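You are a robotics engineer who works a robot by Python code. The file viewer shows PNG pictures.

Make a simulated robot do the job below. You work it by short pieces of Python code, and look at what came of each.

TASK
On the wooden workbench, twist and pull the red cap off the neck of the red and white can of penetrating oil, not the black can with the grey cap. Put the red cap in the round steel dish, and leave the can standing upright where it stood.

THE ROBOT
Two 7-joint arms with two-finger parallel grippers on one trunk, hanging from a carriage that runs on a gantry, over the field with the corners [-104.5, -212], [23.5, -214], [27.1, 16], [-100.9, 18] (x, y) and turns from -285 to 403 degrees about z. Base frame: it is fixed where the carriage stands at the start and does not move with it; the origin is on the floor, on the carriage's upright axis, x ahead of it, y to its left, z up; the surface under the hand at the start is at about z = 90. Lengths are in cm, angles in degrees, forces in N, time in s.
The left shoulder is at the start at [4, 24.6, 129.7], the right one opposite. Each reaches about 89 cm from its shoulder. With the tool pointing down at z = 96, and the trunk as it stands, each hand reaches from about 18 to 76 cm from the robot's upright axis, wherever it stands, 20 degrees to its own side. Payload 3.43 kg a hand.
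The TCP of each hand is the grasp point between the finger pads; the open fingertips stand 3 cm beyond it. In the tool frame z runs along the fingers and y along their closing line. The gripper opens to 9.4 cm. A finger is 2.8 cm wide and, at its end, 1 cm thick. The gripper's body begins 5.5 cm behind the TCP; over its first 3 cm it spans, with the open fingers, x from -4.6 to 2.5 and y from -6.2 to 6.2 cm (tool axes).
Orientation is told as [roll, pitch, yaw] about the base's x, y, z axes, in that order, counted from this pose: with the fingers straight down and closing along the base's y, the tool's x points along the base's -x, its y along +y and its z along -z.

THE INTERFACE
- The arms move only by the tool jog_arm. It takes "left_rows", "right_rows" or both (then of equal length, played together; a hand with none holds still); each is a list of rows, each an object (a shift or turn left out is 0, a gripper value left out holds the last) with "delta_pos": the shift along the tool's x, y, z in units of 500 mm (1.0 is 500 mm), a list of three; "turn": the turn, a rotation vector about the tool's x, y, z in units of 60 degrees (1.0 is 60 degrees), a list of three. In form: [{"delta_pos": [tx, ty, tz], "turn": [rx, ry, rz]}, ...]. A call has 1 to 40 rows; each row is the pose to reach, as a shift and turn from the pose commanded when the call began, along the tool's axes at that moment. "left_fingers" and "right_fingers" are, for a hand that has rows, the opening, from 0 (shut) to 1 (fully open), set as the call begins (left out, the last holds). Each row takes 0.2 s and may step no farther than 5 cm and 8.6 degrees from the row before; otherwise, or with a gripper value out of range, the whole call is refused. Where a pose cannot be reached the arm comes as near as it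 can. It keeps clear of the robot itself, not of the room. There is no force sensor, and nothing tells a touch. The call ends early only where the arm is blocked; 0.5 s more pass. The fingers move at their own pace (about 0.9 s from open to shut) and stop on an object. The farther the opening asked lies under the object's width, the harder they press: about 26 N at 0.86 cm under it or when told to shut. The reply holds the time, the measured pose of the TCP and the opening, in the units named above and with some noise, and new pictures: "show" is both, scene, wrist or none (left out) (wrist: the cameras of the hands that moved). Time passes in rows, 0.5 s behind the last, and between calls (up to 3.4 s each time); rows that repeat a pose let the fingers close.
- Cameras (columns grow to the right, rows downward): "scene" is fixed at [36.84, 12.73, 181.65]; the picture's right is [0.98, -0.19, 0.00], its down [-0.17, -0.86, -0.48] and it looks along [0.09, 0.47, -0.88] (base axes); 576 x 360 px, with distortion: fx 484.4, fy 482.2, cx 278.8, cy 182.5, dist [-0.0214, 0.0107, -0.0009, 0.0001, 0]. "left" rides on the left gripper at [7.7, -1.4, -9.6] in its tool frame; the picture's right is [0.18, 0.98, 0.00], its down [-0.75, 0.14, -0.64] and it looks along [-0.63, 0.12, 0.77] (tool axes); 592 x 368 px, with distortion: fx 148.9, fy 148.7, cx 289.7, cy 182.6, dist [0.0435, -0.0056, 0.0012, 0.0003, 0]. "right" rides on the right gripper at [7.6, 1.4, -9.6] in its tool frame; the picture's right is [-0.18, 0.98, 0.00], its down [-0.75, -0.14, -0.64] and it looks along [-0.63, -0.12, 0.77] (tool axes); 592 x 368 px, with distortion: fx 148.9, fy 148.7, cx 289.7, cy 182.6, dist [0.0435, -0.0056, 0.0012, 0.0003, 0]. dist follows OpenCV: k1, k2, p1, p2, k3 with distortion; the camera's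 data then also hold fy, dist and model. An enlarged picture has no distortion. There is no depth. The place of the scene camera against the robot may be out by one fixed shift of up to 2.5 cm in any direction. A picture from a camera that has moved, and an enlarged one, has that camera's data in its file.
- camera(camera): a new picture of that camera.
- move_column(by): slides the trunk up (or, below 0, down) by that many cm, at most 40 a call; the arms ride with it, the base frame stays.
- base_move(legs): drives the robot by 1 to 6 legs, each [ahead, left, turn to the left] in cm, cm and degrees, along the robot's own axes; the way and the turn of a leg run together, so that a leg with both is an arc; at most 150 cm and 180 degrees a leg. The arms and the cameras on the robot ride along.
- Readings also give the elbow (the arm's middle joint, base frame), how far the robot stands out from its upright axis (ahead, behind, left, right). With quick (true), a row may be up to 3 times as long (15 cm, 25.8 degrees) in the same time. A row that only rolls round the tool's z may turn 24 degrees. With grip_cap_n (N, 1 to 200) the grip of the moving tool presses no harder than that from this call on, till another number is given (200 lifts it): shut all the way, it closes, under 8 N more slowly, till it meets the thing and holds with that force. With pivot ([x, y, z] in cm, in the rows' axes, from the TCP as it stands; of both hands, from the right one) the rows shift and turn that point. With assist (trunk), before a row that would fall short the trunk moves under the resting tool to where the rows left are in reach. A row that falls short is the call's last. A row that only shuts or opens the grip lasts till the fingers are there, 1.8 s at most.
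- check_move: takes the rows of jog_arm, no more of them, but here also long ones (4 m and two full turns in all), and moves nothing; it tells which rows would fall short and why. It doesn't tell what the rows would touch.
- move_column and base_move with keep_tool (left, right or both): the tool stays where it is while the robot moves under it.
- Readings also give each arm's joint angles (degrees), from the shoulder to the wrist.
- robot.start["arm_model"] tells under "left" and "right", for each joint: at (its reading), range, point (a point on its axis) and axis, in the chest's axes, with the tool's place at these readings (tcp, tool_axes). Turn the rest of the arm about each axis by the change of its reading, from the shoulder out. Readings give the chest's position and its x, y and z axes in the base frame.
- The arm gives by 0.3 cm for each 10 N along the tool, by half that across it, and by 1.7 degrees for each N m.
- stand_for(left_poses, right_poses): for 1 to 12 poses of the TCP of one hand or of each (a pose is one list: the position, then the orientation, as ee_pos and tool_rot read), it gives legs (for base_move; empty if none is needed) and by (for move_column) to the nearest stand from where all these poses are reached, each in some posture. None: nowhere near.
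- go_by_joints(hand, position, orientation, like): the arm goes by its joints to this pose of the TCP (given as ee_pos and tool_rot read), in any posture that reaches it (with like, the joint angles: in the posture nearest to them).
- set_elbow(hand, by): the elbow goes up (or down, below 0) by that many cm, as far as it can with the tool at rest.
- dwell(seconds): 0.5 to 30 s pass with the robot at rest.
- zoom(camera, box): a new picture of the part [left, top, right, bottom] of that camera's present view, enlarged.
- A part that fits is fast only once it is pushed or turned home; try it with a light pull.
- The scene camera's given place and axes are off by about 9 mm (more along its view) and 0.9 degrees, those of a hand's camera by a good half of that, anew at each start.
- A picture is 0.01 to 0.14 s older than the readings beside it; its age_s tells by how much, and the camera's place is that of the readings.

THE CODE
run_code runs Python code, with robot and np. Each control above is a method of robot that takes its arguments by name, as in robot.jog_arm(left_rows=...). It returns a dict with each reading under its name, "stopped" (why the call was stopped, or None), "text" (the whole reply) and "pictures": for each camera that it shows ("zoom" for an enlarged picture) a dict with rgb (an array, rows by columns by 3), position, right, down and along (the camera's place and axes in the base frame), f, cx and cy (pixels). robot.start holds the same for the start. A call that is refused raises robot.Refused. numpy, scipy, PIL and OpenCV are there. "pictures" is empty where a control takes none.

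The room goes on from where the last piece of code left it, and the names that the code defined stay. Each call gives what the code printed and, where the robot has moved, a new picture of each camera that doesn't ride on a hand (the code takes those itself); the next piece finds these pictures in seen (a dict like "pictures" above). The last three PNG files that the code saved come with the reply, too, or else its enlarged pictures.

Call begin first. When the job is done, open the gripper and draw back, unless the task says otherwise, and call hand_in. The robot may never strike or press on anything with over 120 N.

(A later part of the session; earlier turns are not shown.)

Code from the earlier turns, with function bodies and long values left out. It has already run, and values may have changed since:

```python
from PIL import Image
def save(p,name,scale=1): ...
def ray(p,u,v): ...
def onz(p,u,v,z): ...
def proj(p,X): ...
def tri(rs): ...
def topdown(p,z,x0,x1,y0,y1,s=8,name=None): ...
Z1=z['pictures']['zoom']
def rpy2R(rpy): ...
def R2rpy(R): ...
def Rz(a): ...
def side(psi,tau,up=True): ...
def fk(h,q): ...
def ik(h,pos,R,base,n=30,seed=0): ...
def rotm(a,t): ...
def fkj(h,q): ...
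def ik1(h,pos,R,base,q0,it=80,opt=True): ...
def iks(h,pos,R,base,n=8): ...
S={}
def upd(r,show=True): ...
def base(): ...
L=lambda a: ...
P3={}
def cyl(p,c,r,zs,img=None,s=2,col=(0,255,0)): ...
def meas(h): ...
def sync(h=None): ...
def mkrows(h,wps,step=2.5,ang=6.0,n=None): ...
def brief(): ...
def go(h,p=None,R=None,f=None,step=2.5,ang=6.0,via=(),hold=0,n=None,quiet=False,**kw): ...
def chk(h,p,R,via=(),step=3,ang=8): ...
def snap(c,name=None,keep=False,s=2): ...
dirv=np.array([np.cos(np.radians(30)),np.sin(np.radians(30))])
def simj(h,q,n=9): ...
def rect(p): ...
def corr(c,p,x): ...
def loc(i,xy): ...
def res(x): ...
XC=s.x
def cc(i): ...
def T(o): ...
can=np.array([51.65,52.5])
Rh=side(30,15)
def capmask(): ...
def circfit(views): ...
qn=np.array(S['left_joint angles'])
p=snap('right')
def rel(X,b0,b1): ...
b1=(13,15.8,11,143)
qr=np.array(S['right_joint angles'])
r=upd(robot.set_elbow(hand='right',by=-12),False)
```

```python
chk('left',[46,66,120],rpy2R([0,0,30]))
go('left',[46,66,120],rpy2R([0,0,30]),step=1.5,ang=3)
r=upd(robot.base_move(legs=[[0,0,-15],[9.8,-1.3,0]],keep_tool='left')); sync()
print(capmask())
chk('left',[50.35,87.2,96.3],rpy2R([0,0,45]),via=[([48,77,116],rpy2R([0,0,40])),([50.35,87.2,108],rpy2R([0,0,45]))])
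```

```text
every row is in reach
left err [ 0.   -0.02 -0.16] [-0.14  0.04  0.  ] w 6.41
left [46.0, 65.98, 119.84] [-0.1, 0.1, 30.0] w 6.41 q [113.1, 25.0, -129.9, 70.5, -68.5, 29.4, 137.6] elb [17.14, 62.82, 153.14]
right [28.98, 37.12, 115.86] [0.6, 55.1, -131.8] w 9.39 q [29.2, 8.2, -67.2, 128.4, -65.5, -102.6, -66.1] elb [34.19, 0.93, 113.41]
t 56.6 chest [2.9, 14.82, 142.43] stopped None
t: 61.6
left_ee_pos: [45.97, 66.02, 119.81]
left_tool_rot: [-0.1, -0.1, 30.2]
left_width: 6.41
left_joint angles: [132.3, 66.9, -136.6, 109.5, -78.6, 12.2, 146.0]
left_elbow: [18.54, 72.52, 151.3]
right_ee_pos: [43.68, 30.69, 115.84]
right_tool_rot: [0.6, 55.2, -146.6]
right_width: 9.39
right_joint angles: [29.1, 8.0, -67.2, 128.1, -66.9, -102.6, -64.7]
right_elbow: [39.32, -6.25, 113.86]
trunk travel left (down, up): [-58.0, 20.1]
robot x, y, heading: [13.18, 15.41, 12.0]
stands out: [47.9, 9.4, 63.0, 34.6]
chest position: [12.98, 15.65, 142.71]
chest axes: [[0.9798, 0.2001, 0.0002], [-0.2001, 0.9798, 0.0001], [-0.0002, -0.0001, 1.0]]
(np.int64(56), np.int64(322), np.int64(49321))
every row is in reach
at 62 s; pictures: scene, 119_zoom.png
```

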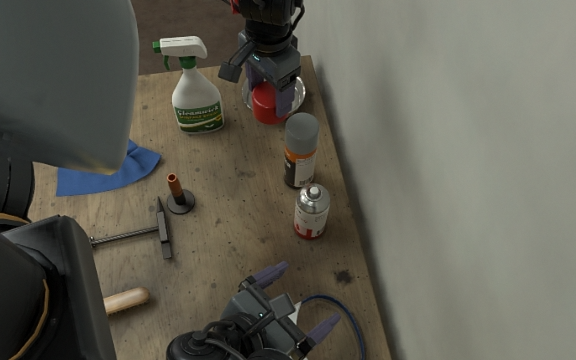

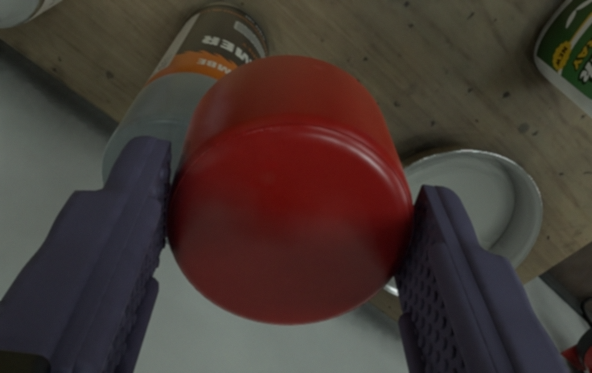

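```python
dish=np.array([50.35,87.2]); Rd=rpy2R([0,0,45])
go('left',np.r_[dish,105],Rd,via=[([48.5,78,118],rpy2R([0,0,40])),(np.r_[dish,111],Rd)],step=1.3,ang=3,hold=1)
p=snap('left'); q=corr('left',p,XC); im=cyl(q,dish,7.68,(93.35,)); im=cyl(q,dish,3.2,(90.3,),img=im,col=(255,255,0)); Image.fromarray(im).save('l.png')
z=robot.zoom(camera='scene',box=[215,30,335,130]); p=z['pictures']['zoom']; q=corr('scene',p,XC)
im=cyl(q,dish,7.68,(93.35,)); im=cyl(q,dish,3.2,(99.0,),img=im,col=(255,255,0)); Image.fromarray(im).save('zs.png')
z=robot.zoom(camera='right',box=[130,60,330,185]); save(z['pictures']['zoom'],'zr.png',2)
```

```text
left err [-0.04  0.06  0.12] [ 0.21 -0.07  0.1 ] w 6.41
left [50.31, 87.26, 105.12] [0.1, -0.2, 45.1] w 6.41 q [90.5, 54.0, -124.0, 45.5, -64.8, 22.8, 120.2] elb [28.24, 70.22, 141.27]
right [43.66, 30.69, 115.83] [0.6, 55.2, -146.6] w 9.39 q [29.1, 8.1, -67.3, 128.1, -66.8, -102.5, -64.8] elb [39.32, -6.25, 113.86]
t 67.1 chest [12.97, 15.64, 142.71] stopped None
at 67 s; pictures: scene, l.png, zs.png, zr.png
```

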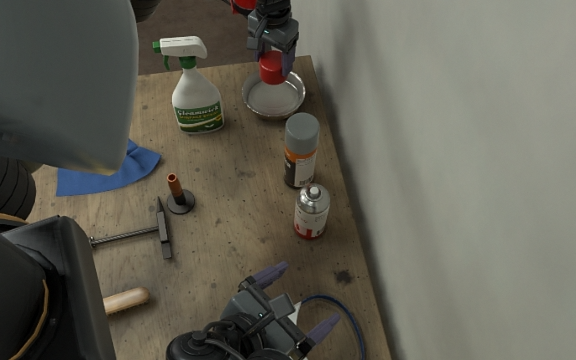

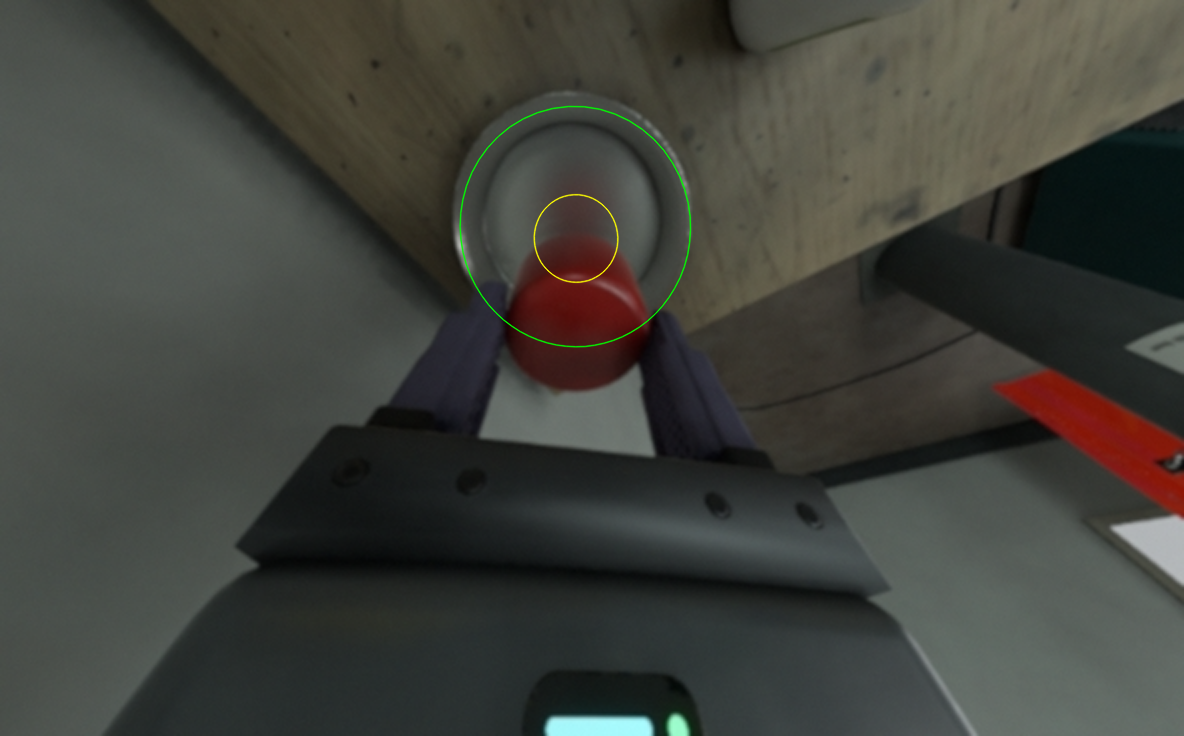

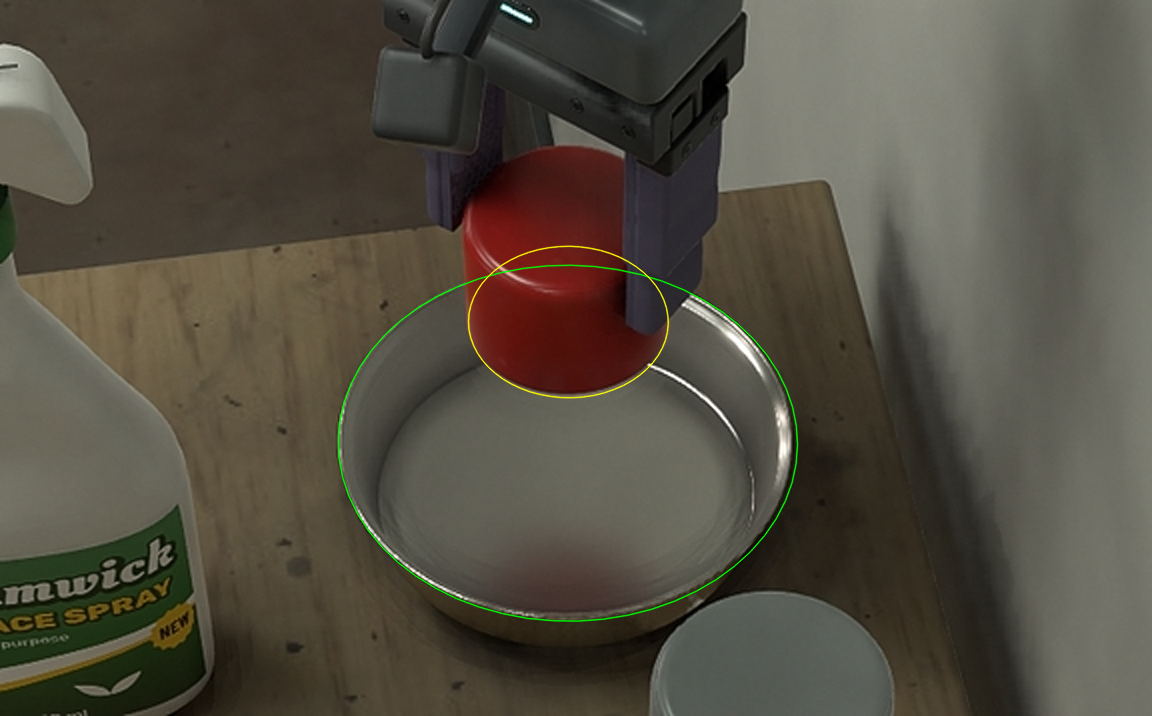

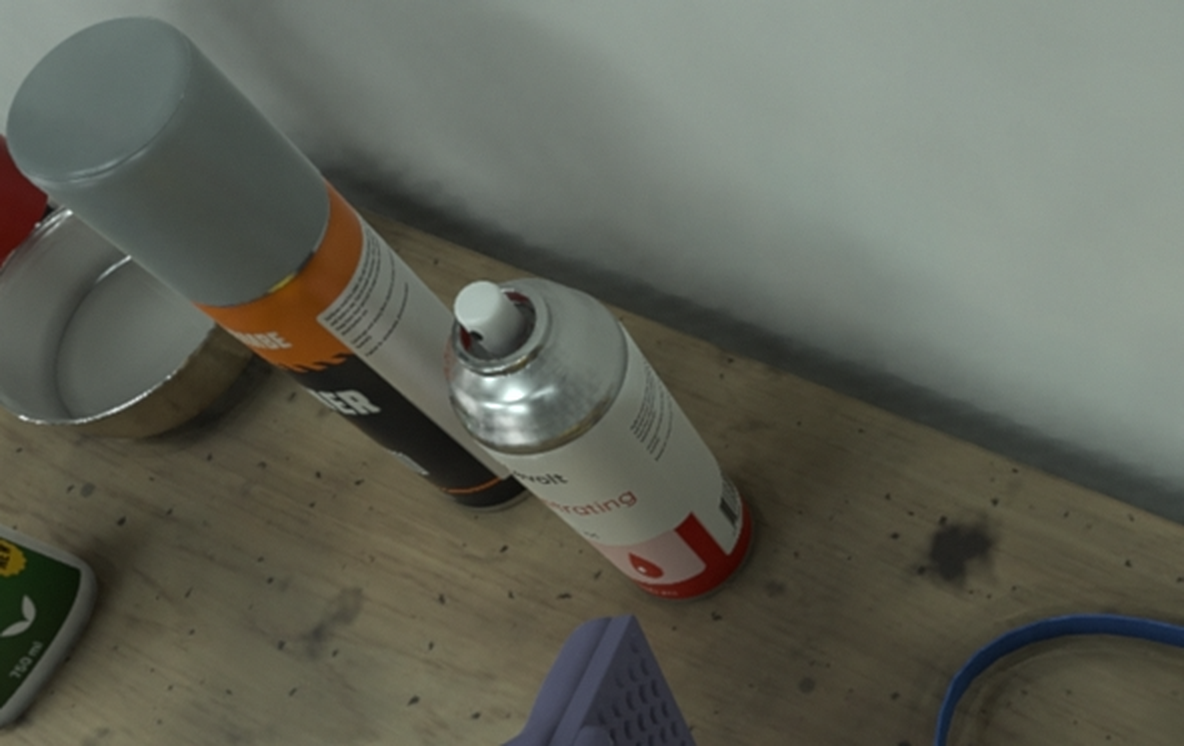

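```python
dish=np.array([50.15,86.7])
go('left',np.r_[dish,97.0],Rd,step=0.8,hold=1,quiet=True); print(capmask())
for zz in (96.6,96.35,96.1):
    go('left',np.r_[dish,zz],Rd,n=2,hold=1,quiet=True); print(zz,S['left_ee_pos'],capmask())
    if S['left_ee_pos'][2]-zz>0.25: break
z=robot.zoom(camera='scene',box=[215,30,335,130]); p=z['pictures']['zoom']; q=corr('scene',p,XC)
Image.fromarray(cyl(q,dish,3.2,(90.2,),col=(255,255,0))).save('zs.png')
snap('left','l.png')
```

```text
left err [0.11 0.03 0.47] [0.42 0.43 0.3 ] w 6.41
(np.int64(91), np.int64(322), np.int64(41544))
left err [0.14 0.09 0.68] [0.35 0.35 0.4 ] w 6.41
96.6 [50.29, 86.79, 97.28] (np.int64(91), np.int64(323), np.int64(41818))
at 70 s; pictures: scene, zs.png, l.png
```

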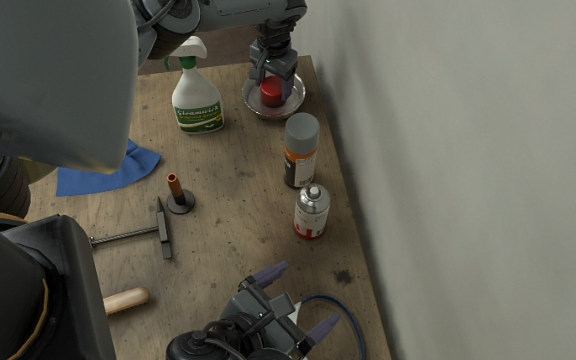

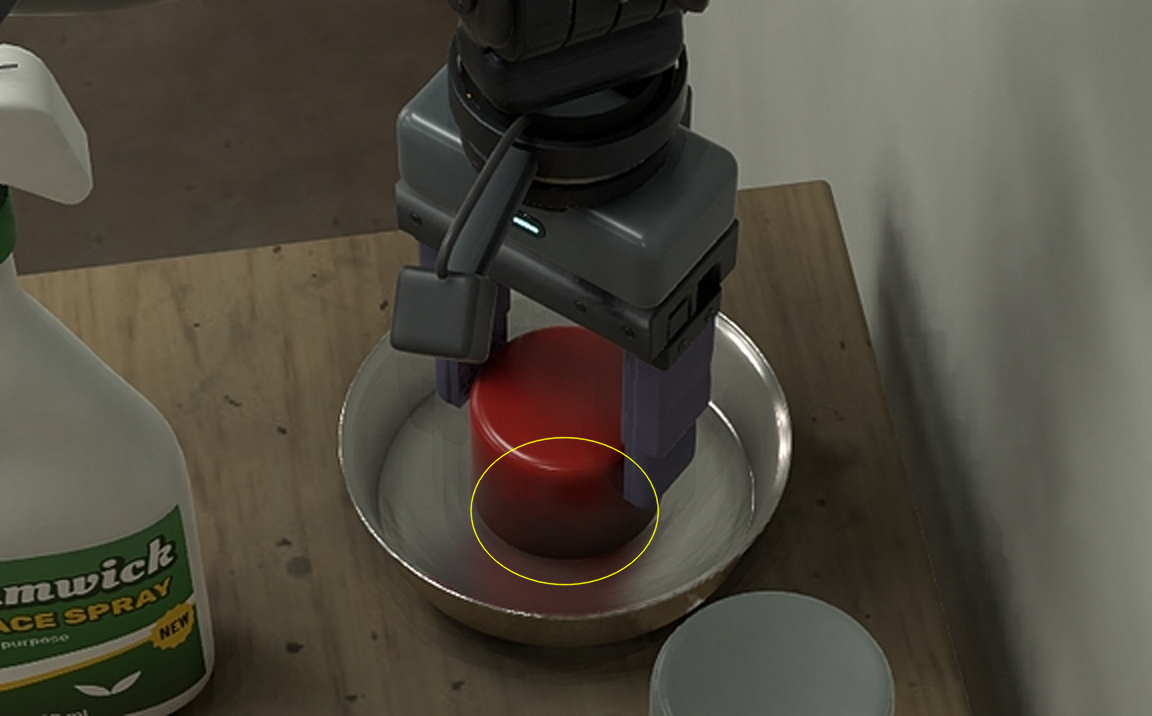

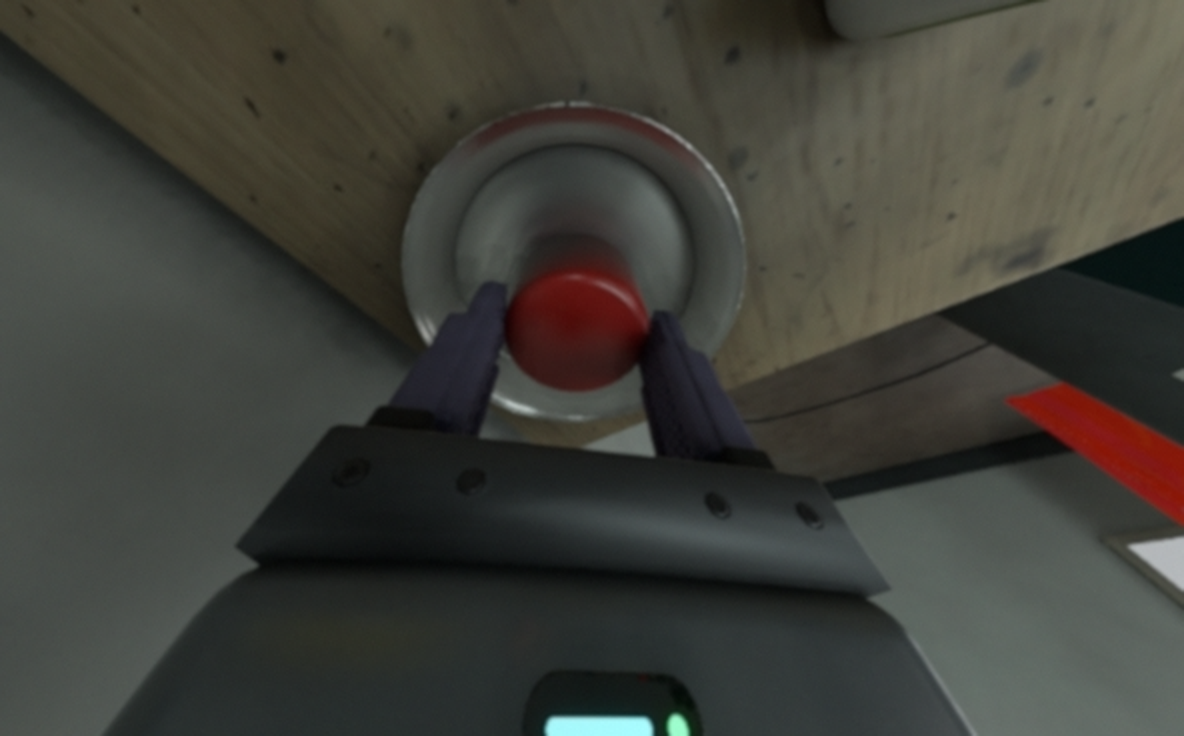

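```python
pA=corr('left',robot.camera(camera='left')['pictures']['left'],XC)
print(pA['position'])
qs=corr('scene',p,XC)
print('floor',circfit([(pA,[(228,128),(346.3,126),(287,71.5),(244,87),(330,87)]),(qs,[(379/2,495/2),(753/2,480/2),(700/2,395/2),(420/2,408/2)])]))
print('rim',circfit([(pA,[(201,131),(372.5,128),(287,50.5),(285,210)]),(qs,[(338/2,440/2),(792/2,440/2),(565/2,617/2)])]))
z=robot.zoom(camera='scene',box=[120,0,340,135]); save(z['pictures']['zoom'],'zs.png',2)
z=robot.zoom(camera='scene',box=[245,72,305,122]); save(z['pictures']['zoom'],'zs2.png',2)
b=base(); print(fkj('left',S['left_joint angles'])[2]@Rz(b[2]).T+[b[0],b[1],b[3]]); brief()
snap('right','r.png')
```

```text
[ 46.06  80.74 106.33]
floor (array([50.27, 86.75, 90.73,  6.43]), np.float64(0.10171145953181782))
rim (array([50.21, 86.71, 93.97,  7.53]), np.float64(0.009654245614166612))
[[ 13.42  33.45 142.73]
 [ 11.96  40.6  142.73]
 [ 17.01  49.3  141.27]
 [ 30.7   68.15 135.82]
 [ 51.35  83.24 123.28]
 [ 50.48  86.68 116.32]
 [ 50.45  86.69 110.82]]
left [50.29, 86.79, 97.28] [0.5, 0.0, 45.4] w 6.41 q [77.7, 47.6, -122.2, 35.0, -56.8, 26.7, 121.6] elb [30.66, 68.17, 135.62]
right [43.65, 30.74, 115.82] [0.5, 55.2, -146.6] w 9.39 q [29.2, 8.1, -67.3, 128.1, -66.8, -102.5, -64.6] elb [39.32, -6.25, 113.86]
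t 70.4 chest [12.97, 15.68, 142.73] stopped None
at 70 s; pictures: zs.png, zs2.png, r.png
```

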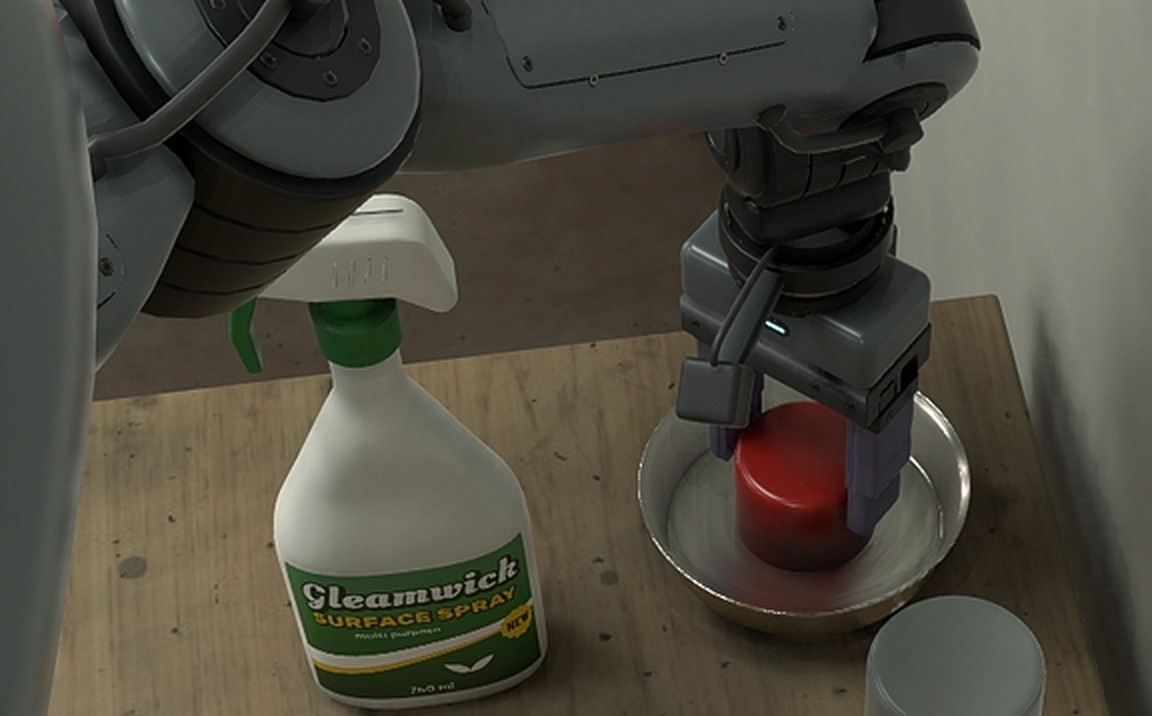

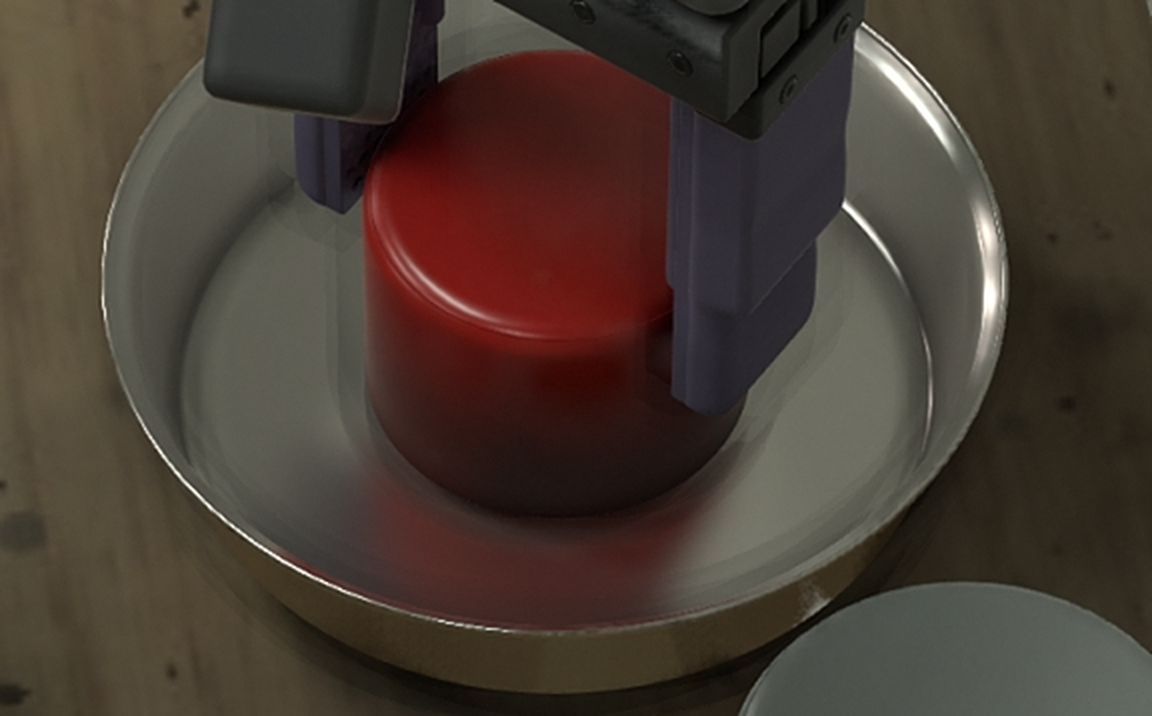

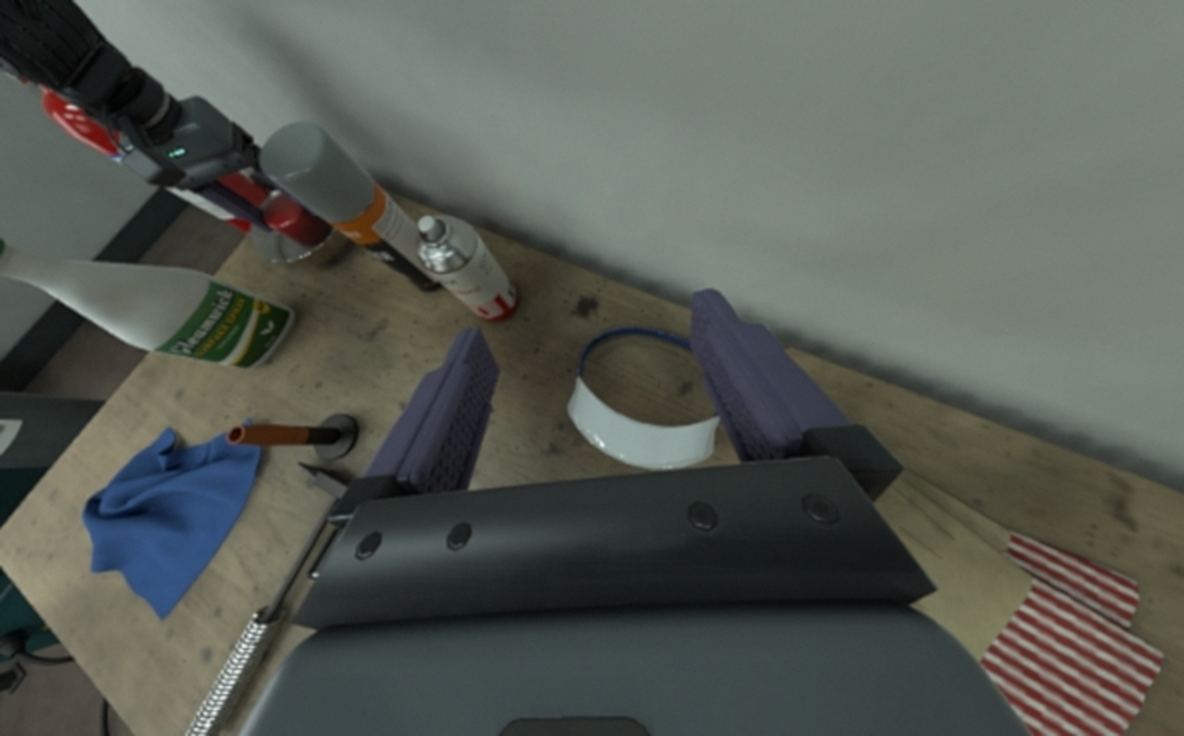

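```python
def capbottom():
    p=robot.zoom(camera='scene',box=[245,72,305,122])['pictures']['zoom']; return p
ims=[]
for zz in (98.2,97.6,97.2,96.8,96.4):
    go('left',np.r_[dish,zz],Rd,n=2,hold=2,quiet=True); print(zz,S['left_ee_pos'],S['chest position'],capmask())
    ims.append(capbottom()['rgb'][:,170:390])
Image.fromarray(np.hstack(ims)).resize((220*5*3//2,358*3//2),Image.LANCZOS).save('seq.png')
```

```text
left err [ 0.07 -0.02 -0.01] [0.28 0.14 0.2 ] w 6.4
98.2 [50.22, 86.68, 98.19] [12.97, 15.63, 142.7] (np.int64(83), np.int64(323), np.int64(42917))
left err [0.14 0.02 0.31] [0.28 0.14 0.2 ] w 6.4
97.6 [50.29, 86.72, 97.91] [12.97, 15.64, 142.71] (np.int64(88), np.int64(323), np.int64(42331))
left err [-0.01  0.07  0.27] [0.28 0.28 0.2 ] w 6.4
97.2 [50.14, 86.77, 97.47] [12.98, 15.65, 142.71] (np.int64(90), np.int64(323), np.int64(41592))
left err [0.02 0.08 0.66] [0.28 0.42 0.2 ] w 6.4
96.8 [50.17, 86.78, 97.46] [13.0, 15.67, 142.72] (np.int64(90), np.int64(323), np.int64(41473))
left err [0.02 0.12 1.04] [-0.    0.14  0.1 ] w 6.4
96.4 [50.17, 86.82, 97.44] [12.99, 15.69, 142.72] (np.int64(91), np.int64(324), np.int64(41967))
at 75 s; pictures: scene, seq.png
```

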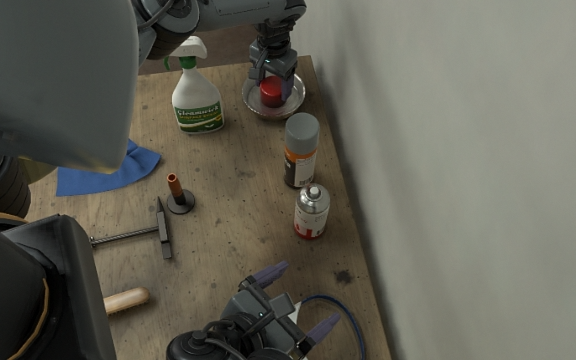

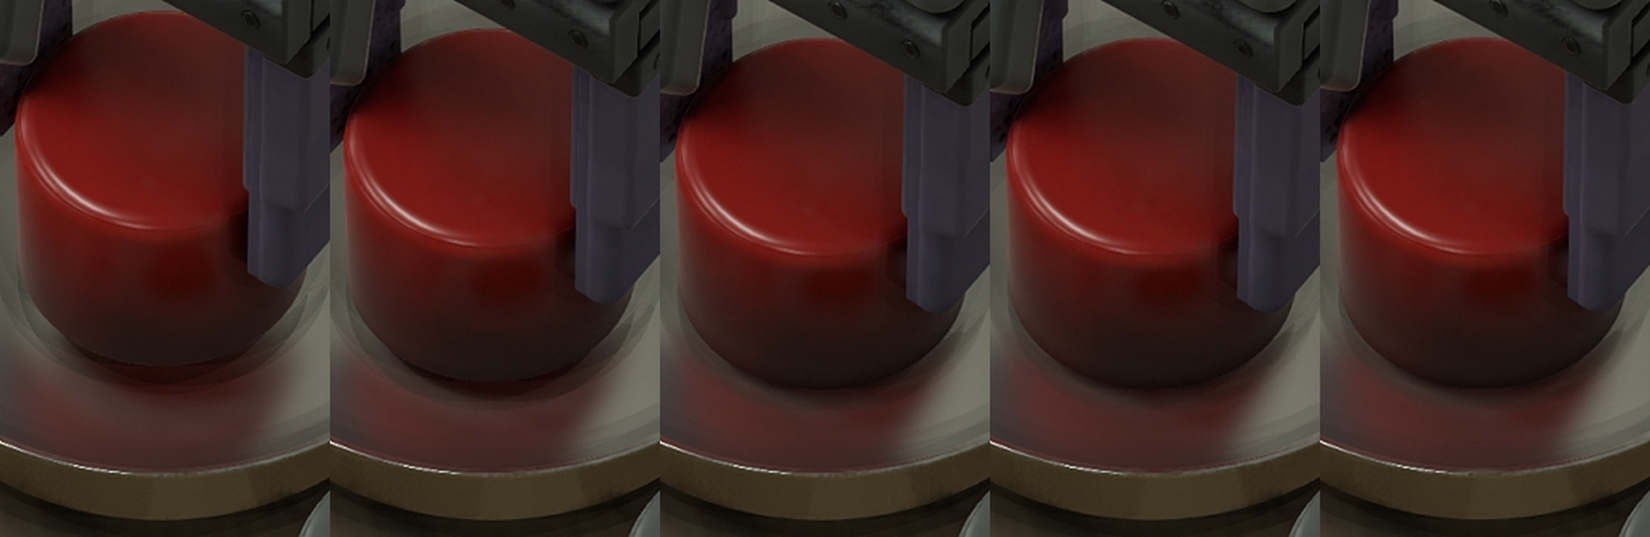

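```python
go('left',np.r_[dish,97.3],Rd,n=2,hold=1,quiet=True)
go('left',f=0.78,hold=3,quiet=True)
go('left',f=0.95,hold=2,quiet=True)
go('left',np.r_[dish,108],Rd,step=1.2,hold=1)
snap('left','l.png')
z=robot.zoom(camera='scene',box=[215,30,335,130]); save(z['pictures']['zoom'],'zs.png',2)
```

```text
left err [0.   0.11 0.18] [0.35 0.07 0.1 ] w 6.4
left err [-0.02  0.11  0.18] [0.35 0.07 0.1 ] w 7.32
left err [-0.02  0.11  0.19] [0.35 0.07 0.1 ] w 8.93
left err [-0.08 -0.01  0.16] [ 0.21 -0.07  0.  ] w 8.93
left [50.07, 86.69, 108.16] [0.1, -0.2, 45.0] w 8.93 q [93.7, 57.0, -119.6, 49.5, -70.5, 18.1, 118.7] elb [27.23, 70.84, 142.44]
right [43.67, 30.6, 115.8] [0.6, 55.2, -146.5] w 9.39 q [29.2, 8.1, -67.3, 128.1, -66.7, -102.5, -64.8] elb [39.53, -6.03, 113.84]
t 80.9 chest [12.98, 15.63, 142.71] stopped None
at 81 s; pictures: scene, l.png, zs.png
```

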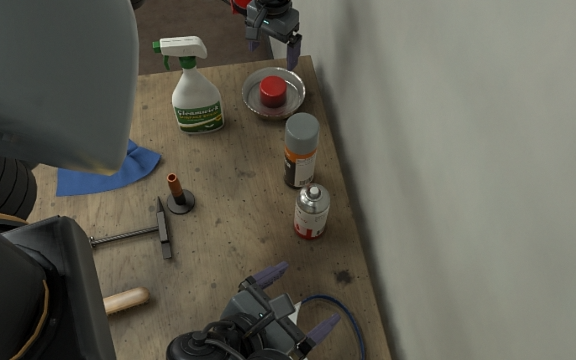

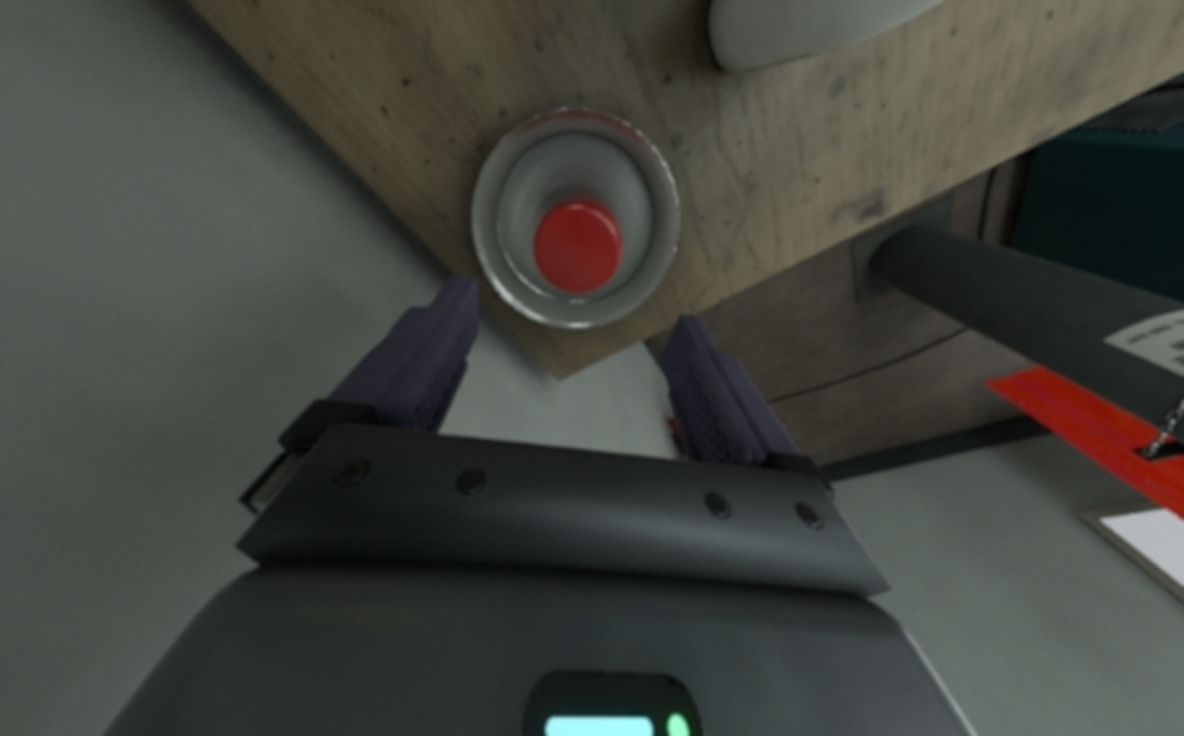

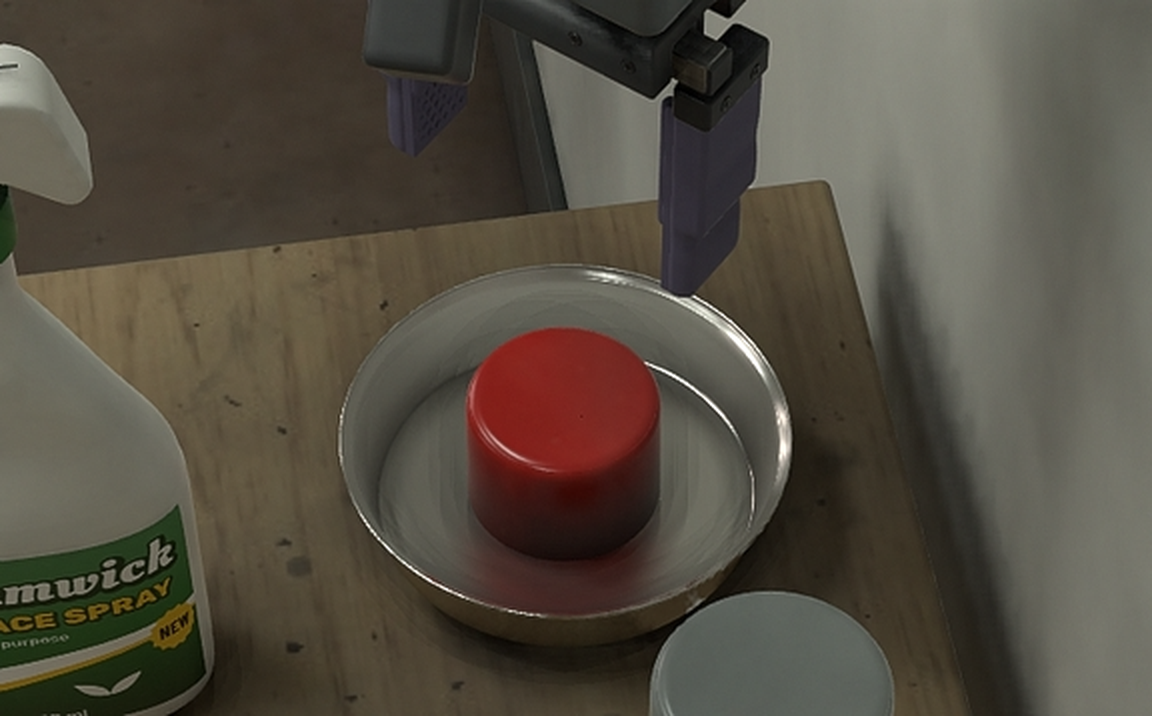

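```python
go('left',[48,76,119],rpy2R([0,0,38]),via=[([50,85,113],Rd)],step=2,f=1.0,quiet=True)
r=upd(robot.move_column(by=12),False); print(r['stopped'])
r=upd(robot.base_move(legs=[[-25,-6,0]]),False); sync(); brief()
pf=snap('scene')
Image.fromarray(np.hstack([P3['scene']['rgb'],pf['rgb']])).resize((1728,540),Image.LANCZOS).save('cmp.png')
z=robot.zoom(camera='scene',box=[270,160,360,250]); Zf=z['pictures']['zoom']
Image.fromarray(np.hstack([Z1['rgb'][:,100:450],Zf['rgb'][:,100:450]])).resize((1400,716),Image.LANCZOS).save('cmp2.png')
snap('right','r.png')
```

```text
left err [ 0.14  0.06 -0.1 ] [ 0.2 -0.1  0.2] w 9.39
None
left [25.03, 65.14, 130.85] [0.1, -0.2, 38.2] w 9.39 q [119.1, 68.0, -125.0, 87.1, -82.9, 10.6, 133.1] elb [-3.49, 62.38, 160.73]
right [20.68, 19.68, 127.91] [0.6, 55.2, -146.5] w 9.39 q [28.8, 8.0, -67.0, 128.1, -67.2, -102.7, -64.7] elb [16.65, -16.76, 125.48]
t 87.2 chest [-9.98, 4.76, 154.64] stopped None
at 87 s; pictures: scene, cmp.png, cmp2.png, r.png
```

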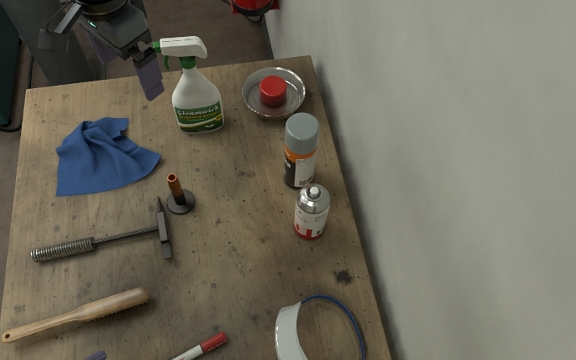

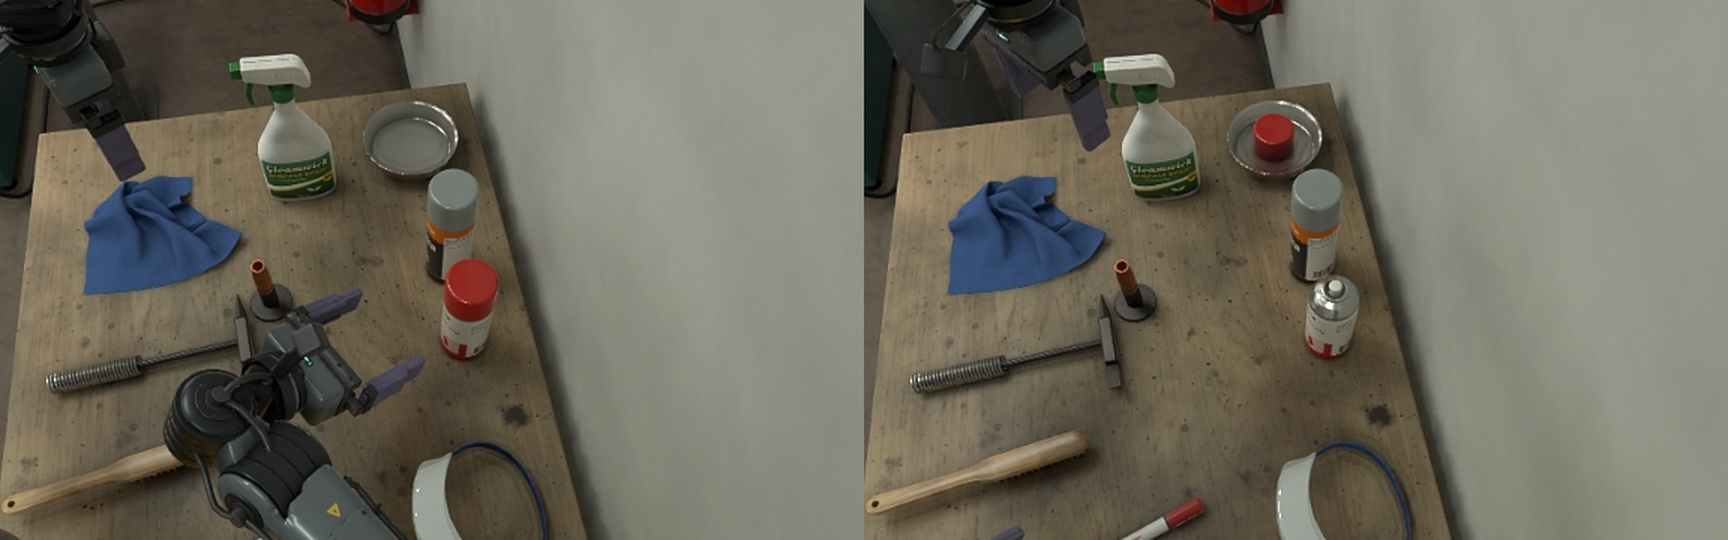

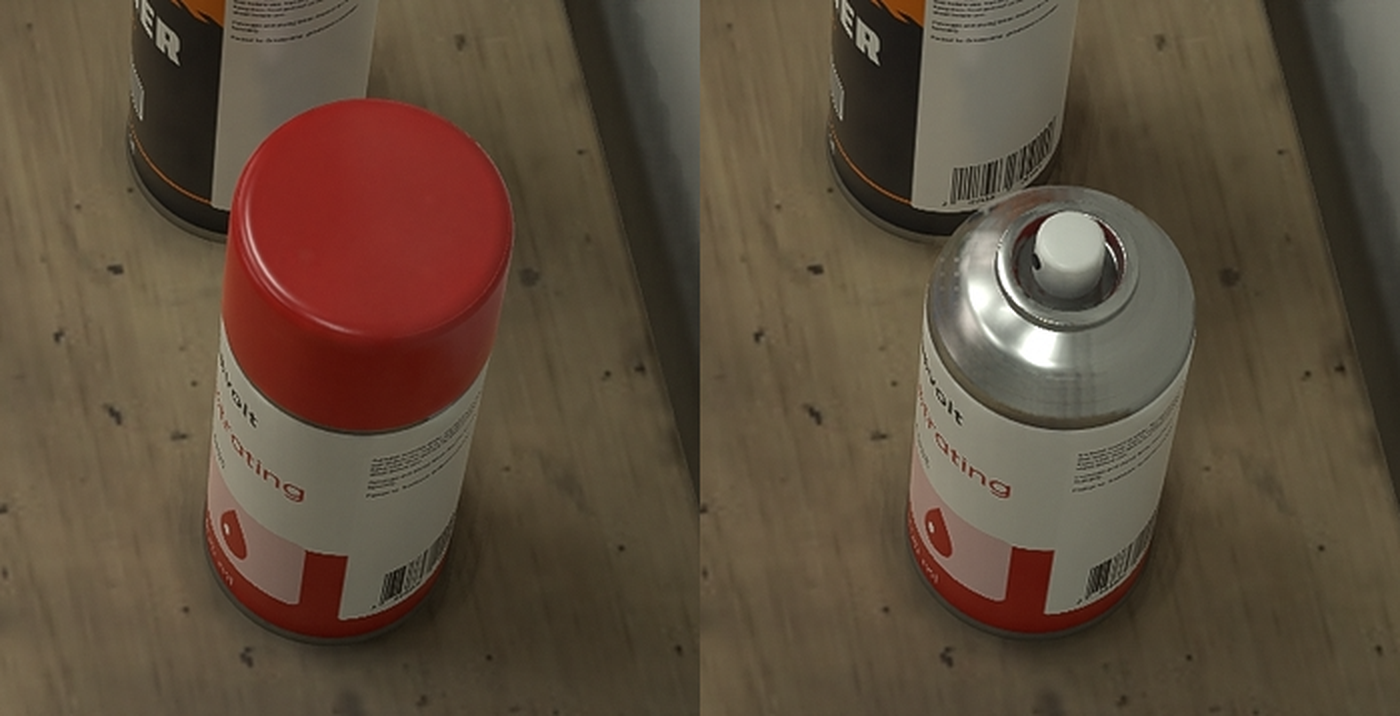

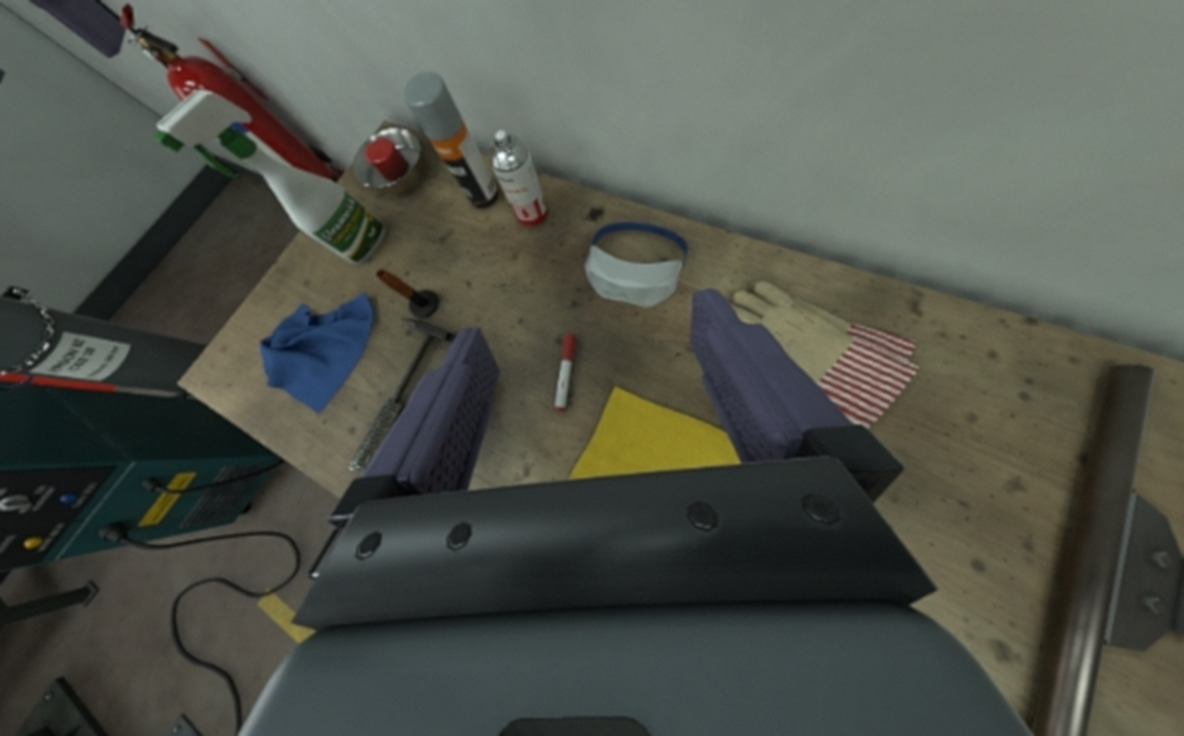

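Request:
hand_in()

```text
Handed in.
```

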